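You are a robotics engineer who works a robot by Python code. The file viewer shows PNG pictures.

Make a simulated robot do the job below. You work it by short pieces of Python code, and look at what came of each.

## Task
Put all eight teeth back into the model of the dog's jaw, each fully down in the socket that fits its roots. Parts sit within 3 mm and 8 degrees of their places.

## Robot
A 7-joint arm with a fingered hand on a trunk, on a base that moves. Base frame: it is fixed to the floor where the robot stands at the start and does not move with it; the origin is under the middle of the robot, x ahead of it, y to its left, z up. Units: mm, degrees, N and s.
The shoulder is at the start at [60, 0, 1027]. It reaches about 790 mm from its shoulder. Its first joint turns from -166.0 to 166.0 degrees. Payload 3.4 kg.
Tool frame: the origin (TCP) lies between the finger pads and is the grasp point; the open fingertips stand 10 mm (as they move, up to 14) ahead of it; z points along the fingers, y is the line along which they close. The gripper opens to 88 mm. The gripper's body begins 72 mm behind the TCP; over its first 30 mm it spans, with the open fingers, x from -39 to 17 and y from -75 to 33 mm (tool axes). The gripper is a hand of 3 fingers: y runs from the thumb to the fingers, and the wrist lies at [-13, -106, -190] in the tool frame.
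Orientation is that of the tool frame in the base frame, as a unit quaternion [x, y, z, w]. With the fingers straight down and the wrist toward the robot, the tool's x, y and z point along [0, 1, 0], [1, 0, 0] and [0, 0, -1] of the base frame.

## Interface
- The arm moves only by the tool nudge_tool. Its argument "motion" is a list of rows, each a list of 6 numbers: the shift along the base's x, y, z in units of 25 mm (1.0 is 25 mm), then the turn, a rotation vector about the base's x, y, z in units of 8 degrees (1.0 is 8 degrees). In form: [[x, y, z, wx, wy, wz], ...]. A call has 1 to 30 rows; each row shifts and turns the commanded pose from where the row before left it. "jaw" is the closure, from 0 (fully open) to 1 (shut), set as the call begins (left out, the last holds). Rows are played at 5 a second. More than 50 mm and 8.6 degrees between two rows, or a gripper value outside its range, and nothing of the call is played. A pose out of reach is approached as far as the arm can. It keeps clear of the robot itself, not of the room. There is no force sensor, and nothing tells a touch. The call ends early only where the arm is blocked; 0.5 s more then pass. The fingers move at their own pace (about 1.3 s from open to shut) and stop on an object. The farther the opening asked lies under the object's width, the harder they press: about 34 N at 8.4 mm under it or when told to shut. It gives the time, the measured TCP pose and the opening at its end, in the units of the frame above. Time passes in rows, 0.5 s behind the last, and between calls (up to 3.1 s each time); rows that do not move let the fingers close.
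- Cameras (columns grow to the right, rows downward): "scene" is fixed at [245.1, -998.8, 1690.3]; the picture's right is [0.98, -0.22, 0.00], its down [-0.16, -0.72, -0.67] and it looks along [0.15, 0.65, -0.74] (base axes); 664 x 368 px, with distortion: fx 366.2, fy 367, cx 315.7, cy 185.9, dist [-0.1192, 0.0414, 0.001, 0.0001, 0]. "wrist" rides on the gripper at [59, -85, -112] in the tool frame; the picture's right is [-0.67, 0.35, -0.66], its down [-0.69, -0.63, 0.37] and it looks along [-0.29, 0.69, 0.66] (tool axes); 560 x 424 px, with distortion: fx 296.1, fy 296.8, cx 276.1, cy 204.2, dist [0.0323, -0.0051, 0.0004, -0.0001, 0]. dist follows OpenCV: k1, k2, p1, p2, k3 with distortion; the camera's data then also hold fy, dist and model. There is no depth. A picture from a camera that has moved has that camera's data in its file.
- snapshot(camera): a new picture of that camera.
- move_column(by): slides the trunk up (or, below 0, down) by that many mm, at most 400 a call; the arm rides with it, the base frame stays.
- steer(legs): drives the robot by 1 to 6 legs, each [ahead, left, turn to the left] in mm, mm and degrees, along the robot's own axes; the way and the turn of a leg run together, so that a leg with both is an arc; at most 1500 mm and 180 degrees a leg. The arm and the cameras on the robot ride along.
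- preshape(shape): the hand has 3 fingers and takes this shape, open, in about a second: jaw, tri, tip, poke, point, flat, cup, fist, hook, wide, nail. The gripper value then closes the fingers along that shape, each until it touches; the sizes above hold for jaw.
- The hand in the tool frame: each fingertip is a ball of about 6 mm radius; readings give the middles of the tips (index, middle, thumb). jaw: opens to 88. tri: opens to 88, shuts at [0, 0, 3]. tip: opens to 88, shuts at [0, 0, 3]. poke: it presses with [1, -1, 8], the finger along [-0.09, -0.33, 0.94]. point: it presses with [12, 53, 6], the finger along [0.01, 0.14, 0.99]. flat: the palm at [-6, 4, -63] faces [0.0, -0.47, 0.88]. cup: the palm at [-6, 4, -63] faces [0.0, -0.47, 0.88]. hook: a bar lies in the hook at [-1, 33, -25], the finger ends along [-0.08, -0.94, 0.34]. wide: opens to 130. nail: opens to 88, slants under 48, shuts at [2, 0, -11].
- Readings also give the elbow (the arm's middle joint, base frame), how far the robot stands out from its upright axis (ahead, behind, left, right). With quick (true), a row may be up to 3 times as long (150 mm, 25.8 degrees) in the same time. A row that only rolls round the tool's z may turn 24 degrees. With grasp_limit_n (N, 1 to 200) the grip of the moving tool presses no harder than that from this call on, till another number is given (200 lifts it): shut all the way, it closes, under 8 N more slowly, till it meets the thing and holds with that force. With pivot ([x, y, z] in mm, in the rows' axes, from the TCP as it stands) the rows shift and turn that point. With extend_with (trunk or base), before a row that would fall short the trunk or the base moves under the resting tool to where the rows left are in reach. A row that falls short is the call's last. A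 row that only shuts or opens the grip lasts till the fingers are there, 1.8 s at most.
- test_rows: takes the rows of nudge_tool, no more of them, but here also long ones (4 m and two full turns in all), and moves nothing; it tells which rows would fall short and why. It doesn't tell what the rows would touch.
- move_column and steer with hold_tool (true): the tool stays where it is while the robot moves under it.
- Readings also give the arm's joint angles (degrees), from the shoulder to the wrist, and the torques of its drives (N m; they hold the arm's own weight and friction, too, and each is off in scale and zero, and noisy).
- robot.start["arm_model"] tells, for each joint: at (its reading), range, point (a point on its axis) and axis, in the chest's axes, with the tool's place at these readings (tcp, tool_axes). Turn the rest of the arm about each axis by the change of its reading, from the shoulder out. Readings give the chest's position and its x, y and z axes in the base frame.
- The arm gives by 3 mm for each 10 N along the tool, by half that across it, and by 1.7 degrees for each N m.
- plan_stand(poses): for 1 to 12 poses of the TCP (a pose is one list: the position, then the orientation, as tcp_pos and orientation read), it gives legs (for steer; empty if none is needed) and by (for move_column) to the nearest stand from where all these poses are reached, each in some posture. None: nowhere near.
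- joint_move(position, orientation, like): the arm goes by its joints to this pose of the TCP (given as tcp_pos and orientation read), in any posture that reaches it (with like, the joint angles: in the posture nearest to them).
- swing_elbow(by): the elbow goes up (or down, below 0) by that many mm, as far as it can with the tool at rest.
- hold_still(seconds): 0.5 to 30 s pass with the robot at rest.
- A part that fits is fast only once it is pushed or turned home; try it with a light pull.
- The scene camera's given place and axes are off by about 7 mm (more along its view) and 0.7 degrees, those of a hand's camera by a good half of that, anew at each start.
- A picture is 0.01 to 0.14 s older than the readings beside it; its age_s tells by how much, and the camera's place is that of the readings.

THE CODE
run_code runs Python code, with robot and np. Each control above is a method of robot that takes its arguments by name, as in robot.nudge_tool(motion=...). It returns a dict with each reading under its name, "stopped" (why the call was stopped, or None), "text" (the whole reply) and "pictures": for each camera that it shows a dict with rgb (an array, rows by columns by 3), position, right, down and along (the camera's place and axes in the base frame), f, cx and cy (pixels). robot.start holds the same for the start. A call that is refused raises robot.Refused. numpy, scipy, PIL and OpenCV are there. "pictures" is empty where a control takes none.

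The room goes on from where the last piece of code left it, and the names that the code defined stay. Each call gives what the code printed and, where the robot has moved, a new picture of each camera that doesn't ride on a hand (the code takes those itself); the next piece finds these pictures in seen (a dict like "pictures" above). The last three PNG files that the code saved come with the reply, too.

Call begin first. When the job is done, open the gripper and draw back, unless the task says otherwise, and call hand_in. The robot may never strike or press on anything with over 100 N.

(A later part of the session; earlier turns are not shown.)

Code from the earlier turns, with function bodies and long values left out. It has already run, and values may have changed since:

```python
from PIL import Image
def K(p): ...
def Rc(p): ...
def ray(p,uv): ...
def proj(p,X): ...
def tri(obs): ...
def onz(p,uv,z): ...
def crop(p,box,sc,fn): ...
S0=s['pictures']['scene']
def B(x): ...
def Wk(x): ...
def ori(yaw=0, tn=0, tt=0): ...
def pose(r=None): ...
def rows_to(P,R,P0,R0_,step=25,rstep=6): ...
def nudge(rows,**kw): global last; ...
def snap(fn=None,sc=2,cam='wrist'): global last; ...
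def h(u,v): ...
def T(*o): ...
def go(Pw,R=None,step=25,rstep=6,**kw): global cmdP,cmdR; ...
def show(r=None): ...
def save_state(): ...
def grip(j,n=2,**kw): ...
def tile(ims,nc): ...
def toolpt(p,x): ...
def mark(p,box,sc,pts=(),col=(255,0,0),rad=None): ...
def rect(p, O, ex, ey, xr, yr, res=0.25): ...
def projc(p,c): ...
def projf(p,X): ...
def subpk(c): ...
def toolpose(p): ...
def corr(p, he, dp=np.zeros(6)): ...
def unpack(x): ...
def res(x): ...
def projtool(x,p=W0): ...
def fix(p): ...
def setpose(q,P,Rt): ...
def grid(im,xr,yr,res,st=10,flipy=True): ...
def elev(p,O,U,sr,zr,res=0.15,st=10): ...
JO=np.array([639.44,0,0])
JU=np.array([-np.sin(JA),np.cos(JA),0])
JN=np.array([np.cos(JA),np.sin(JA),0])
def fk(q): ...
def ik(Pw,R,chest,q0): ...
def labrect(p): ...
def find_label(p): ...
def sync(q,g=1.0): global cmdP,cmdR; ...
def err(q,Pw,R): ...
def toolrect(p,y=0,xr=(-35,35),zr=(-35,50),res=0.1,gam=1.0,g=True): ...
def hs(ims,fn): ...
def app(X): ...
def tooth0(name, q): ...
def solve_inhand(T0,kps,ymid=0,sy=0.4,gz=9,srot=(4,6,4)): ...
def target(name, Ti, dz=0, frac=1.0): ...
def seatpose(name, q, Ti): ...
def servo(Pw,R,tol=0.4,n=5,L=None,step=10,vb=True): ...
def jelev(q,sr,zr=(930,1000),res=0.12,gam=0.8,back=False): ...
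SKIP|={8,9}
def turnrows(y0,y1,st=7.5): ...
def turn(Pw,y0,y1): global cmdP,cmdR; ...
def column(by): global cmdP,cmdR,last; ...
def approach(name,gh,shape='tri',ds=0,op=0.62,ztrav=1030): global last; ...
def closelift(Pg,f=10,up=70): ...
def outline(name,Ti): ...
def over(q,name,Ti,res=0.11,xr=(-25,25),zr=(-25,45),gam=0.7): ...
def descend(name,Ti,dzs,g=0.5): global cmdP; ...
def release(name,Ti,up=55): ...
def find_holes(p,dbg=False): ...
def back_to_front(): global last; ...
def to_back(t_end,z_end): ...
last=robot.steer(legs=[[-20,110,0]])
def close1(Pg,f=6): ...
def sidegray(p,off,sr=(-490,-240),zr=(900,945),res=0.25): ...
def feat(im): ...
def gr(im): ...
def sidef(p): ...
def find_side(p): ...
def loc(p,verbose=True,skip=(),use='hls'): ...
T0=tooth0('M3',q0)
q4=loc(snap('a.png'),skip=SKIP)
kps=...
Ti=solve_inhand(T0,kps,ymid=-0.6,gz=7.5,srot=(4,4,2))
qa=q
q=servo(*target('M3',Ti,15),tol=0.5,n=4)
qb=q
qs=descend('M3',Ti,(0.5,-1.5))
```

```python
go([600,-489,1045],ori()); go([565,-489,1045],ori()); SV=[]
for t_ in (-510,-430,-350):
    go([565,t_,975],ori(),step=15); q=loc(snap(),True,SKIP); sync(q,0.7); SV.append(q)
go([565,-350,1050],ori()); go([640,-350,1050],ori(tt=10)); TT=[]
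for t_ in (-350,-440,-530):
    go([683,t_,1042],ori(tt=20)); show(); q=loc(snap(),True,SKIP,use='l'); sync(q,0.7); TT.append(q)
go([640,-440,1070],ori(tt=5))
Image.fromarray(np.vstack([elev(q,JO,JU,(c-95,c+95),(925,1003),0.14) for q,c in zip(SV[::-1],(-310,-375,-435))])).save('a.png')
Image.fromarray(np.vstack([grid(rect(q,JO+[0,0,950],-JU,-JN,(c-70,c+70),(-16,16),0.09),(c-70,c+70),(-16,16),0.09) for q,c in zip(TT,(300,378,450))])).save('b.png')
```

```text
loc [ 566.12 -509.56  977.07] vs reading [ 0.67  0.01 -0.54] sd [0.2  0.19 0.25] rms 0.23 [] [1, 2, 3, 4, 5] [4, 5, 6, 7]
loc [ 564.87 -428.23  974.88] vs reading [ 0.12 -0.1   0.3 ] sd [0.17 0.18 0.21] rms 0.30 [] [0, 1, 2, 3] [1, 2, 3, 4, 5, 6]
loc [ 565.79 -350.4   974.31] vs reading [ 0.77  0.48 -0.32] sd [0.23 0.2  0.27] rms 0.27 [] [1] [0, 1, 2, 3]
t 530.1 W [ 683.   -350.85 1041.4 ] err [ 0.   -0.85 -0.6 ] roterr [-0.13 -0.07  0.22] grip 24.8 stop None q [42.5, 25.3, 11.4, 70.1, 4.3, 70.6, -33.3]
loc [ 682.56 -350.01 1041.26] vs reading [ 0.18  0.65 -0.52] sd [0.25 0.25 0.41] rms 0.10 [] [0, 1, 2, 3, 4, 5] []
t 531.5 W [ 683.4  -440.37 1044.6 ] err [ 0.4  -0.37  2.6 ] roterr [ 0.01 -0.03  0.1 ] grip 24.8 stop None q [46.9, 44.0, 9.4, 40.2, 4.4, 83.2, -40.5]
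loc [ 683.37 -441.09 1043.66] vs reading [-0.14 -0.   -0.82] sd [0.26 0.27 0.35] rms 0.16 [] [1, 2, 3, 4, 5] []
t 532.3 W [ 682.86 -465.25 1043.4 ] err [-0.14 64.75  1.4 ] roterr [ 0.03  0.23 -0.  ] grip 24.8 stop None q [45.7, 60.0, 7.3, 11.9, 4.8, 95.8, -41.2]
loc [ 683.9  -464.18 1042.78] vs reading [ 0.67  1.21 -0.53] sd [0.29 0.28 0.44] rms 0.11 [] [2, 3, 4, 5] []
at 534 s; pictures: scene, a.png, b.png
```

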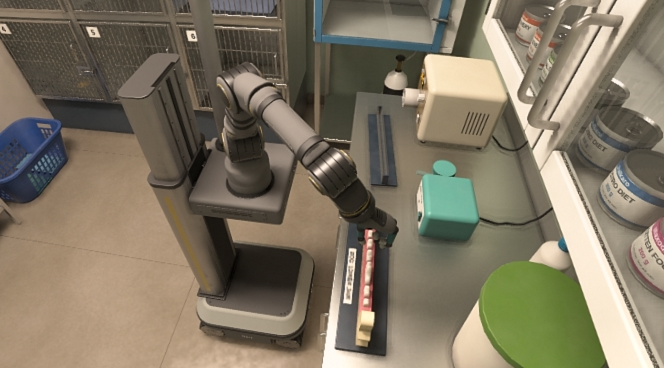

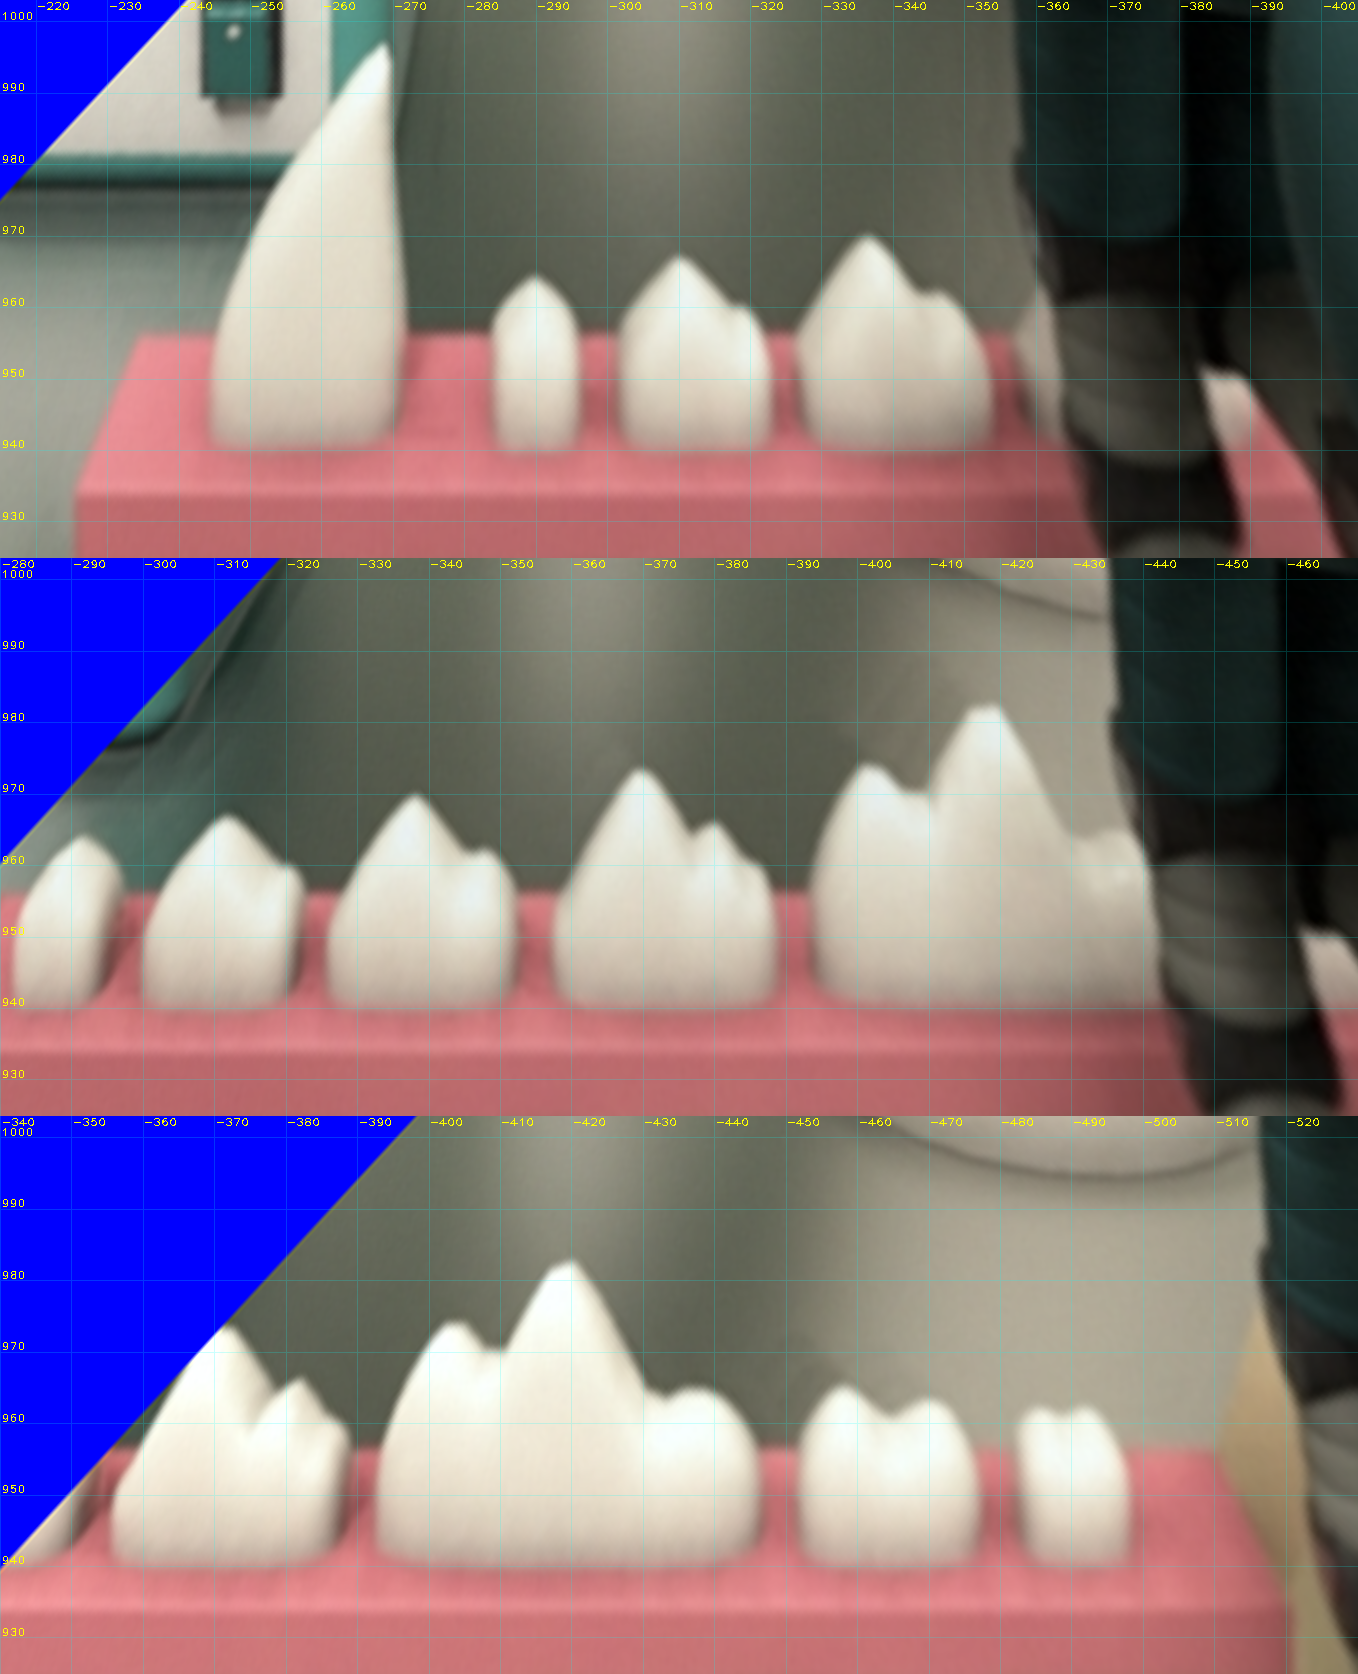

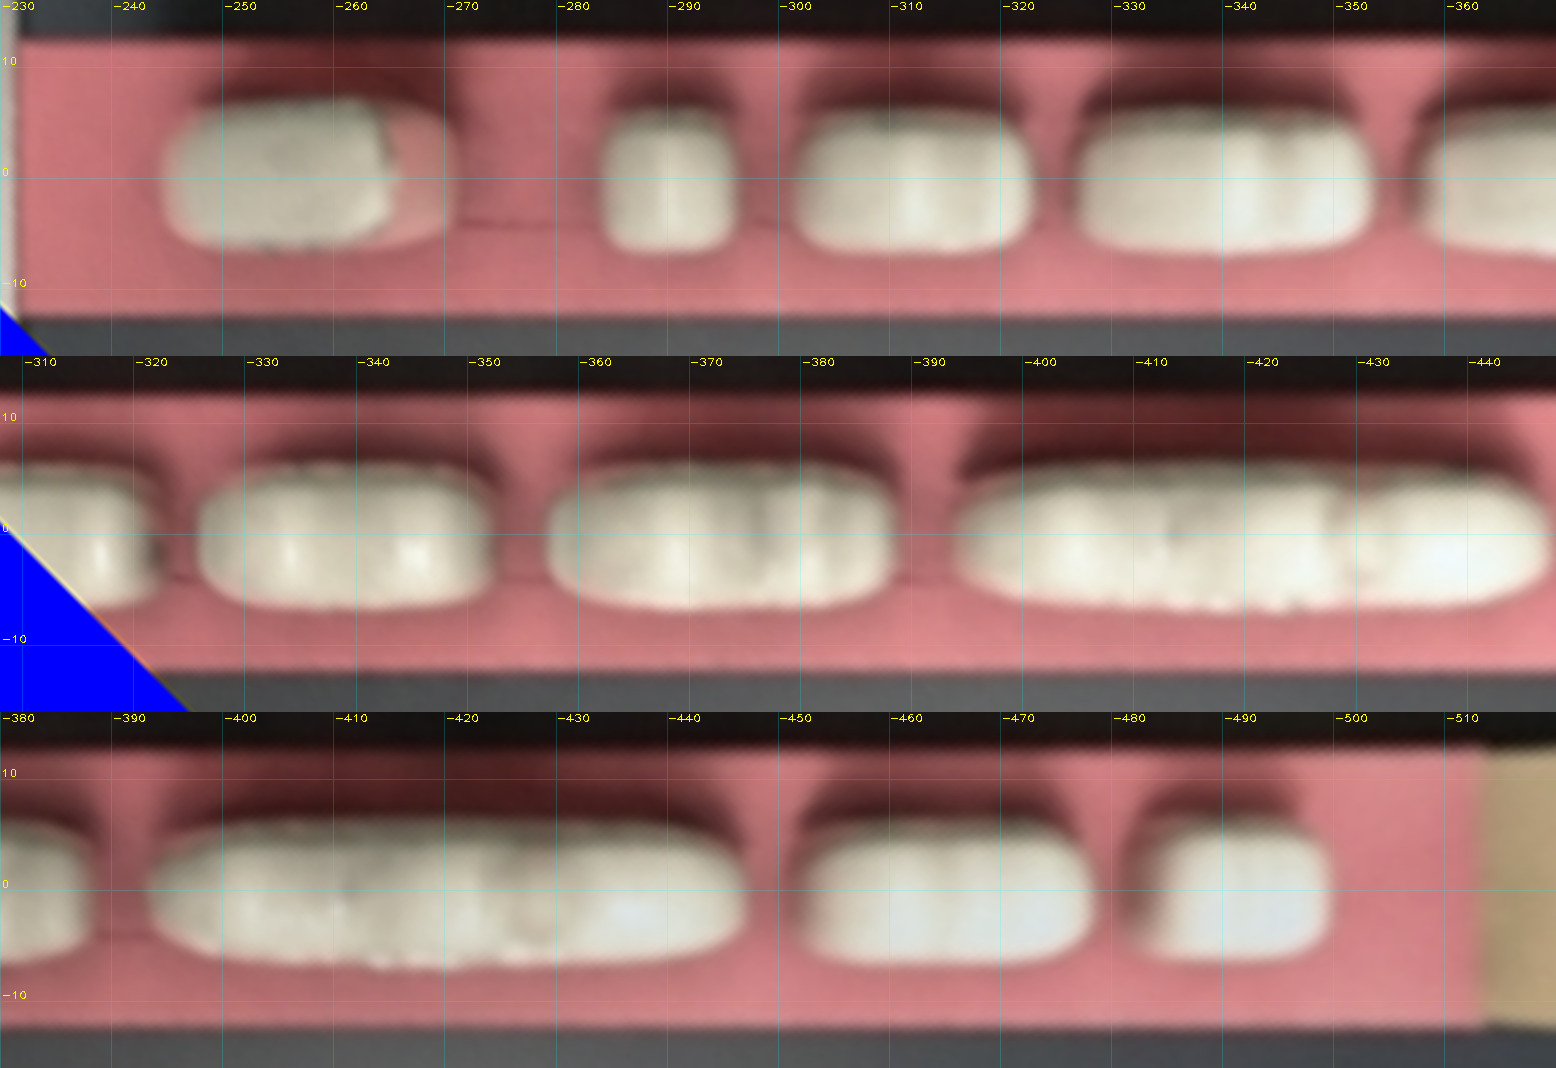

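```python
cmdP,cmdR=pose(); show()
go([600,-380,1120],ori()); go([500,-380,1160],ori())
last=robot.preshape(shape='jaw'); grip(0.0,5); show()
p=snap('b.png'); sc=snap(cam='scene')
Image.fromarray(np.hstack([S0['rgb'][:,300:620],sc['rgb'][:,300:620]])).resize((1600,920),Image.BICUBIC).save('a.png')
```

```text
t 533.7 W [ 638.34 -417.95 1069.3 ] err [0. 0. 0.] roterr [0. 0. 0.] grip 24.8 stop None q [65.6, 18.6, 20.5, 78.1, 18.3, 62.9, -52.2]
t 539.2 W [ 502.81 -380.74 1162.3 ] err [ 2.81 -0.74  2.3 ] roterr [ 0.25 -0.03 -0.15] grip 81.9 stop None q [78.1, -6.3, 9.8, 91.1, 35.5, 81.2, -68.7]
at 539 s; pictures: scene, b.png, a.png
```

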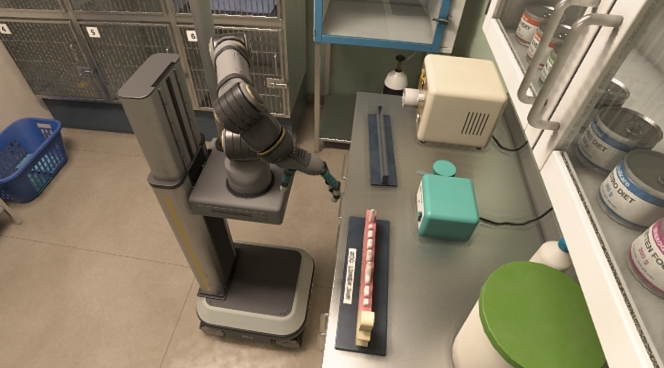

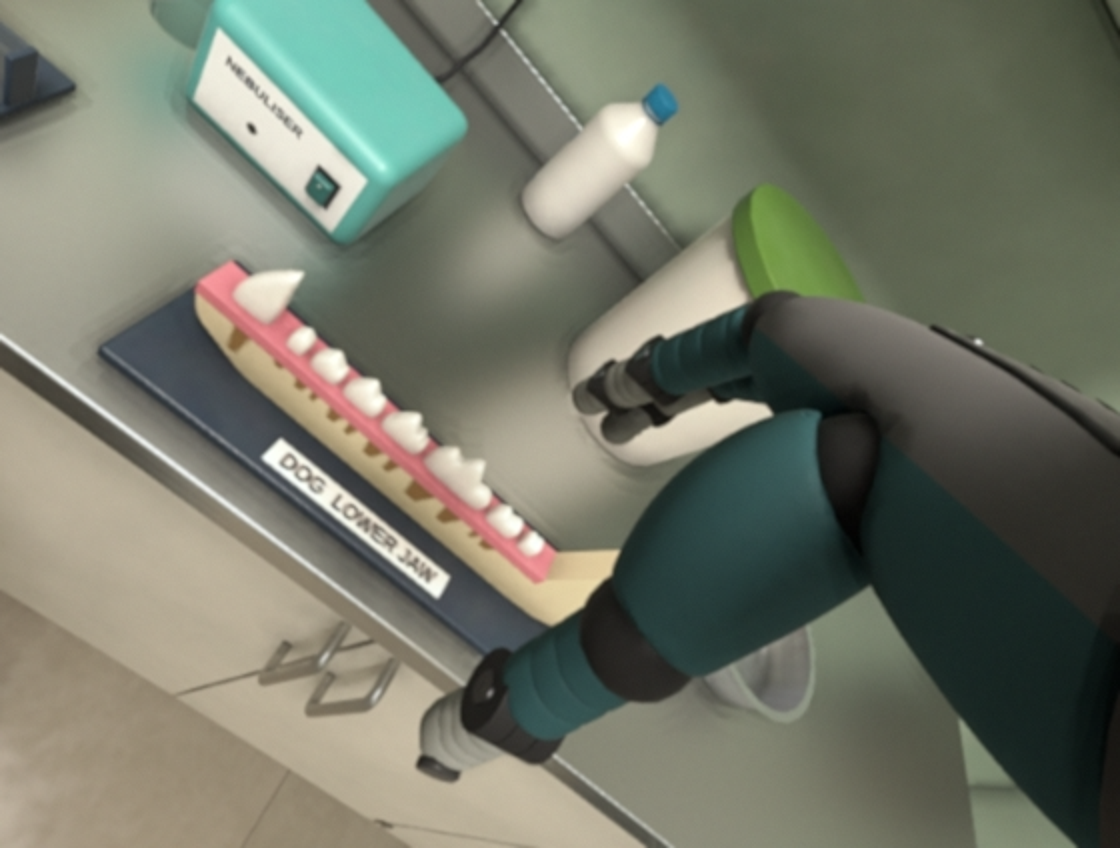

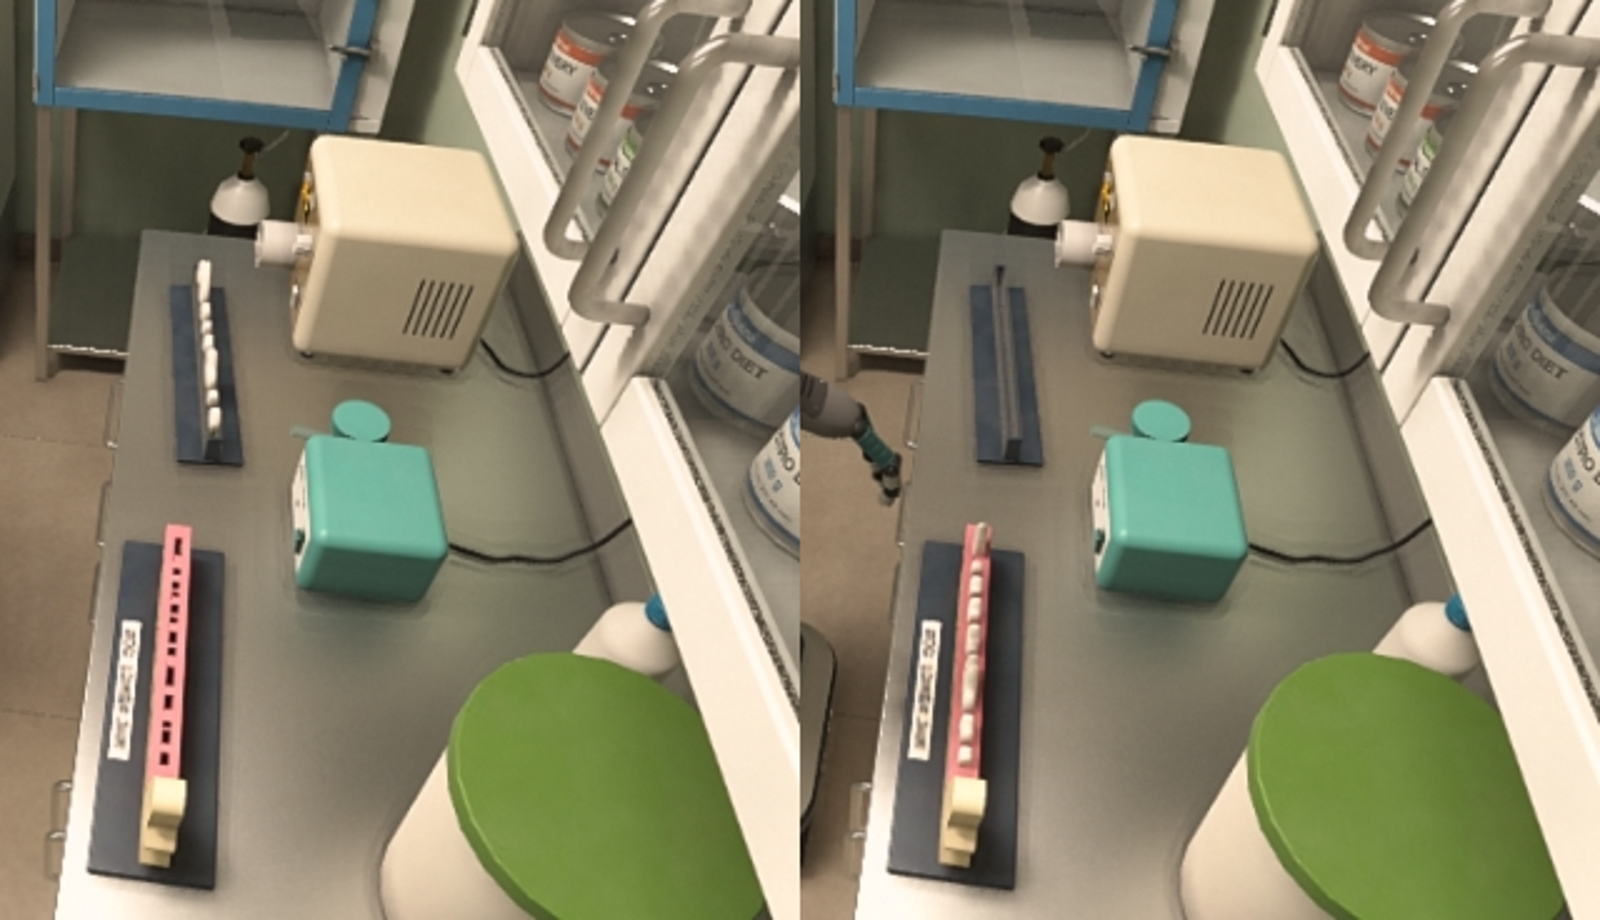

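Request:
hand_in()

```text
Handed in.
```

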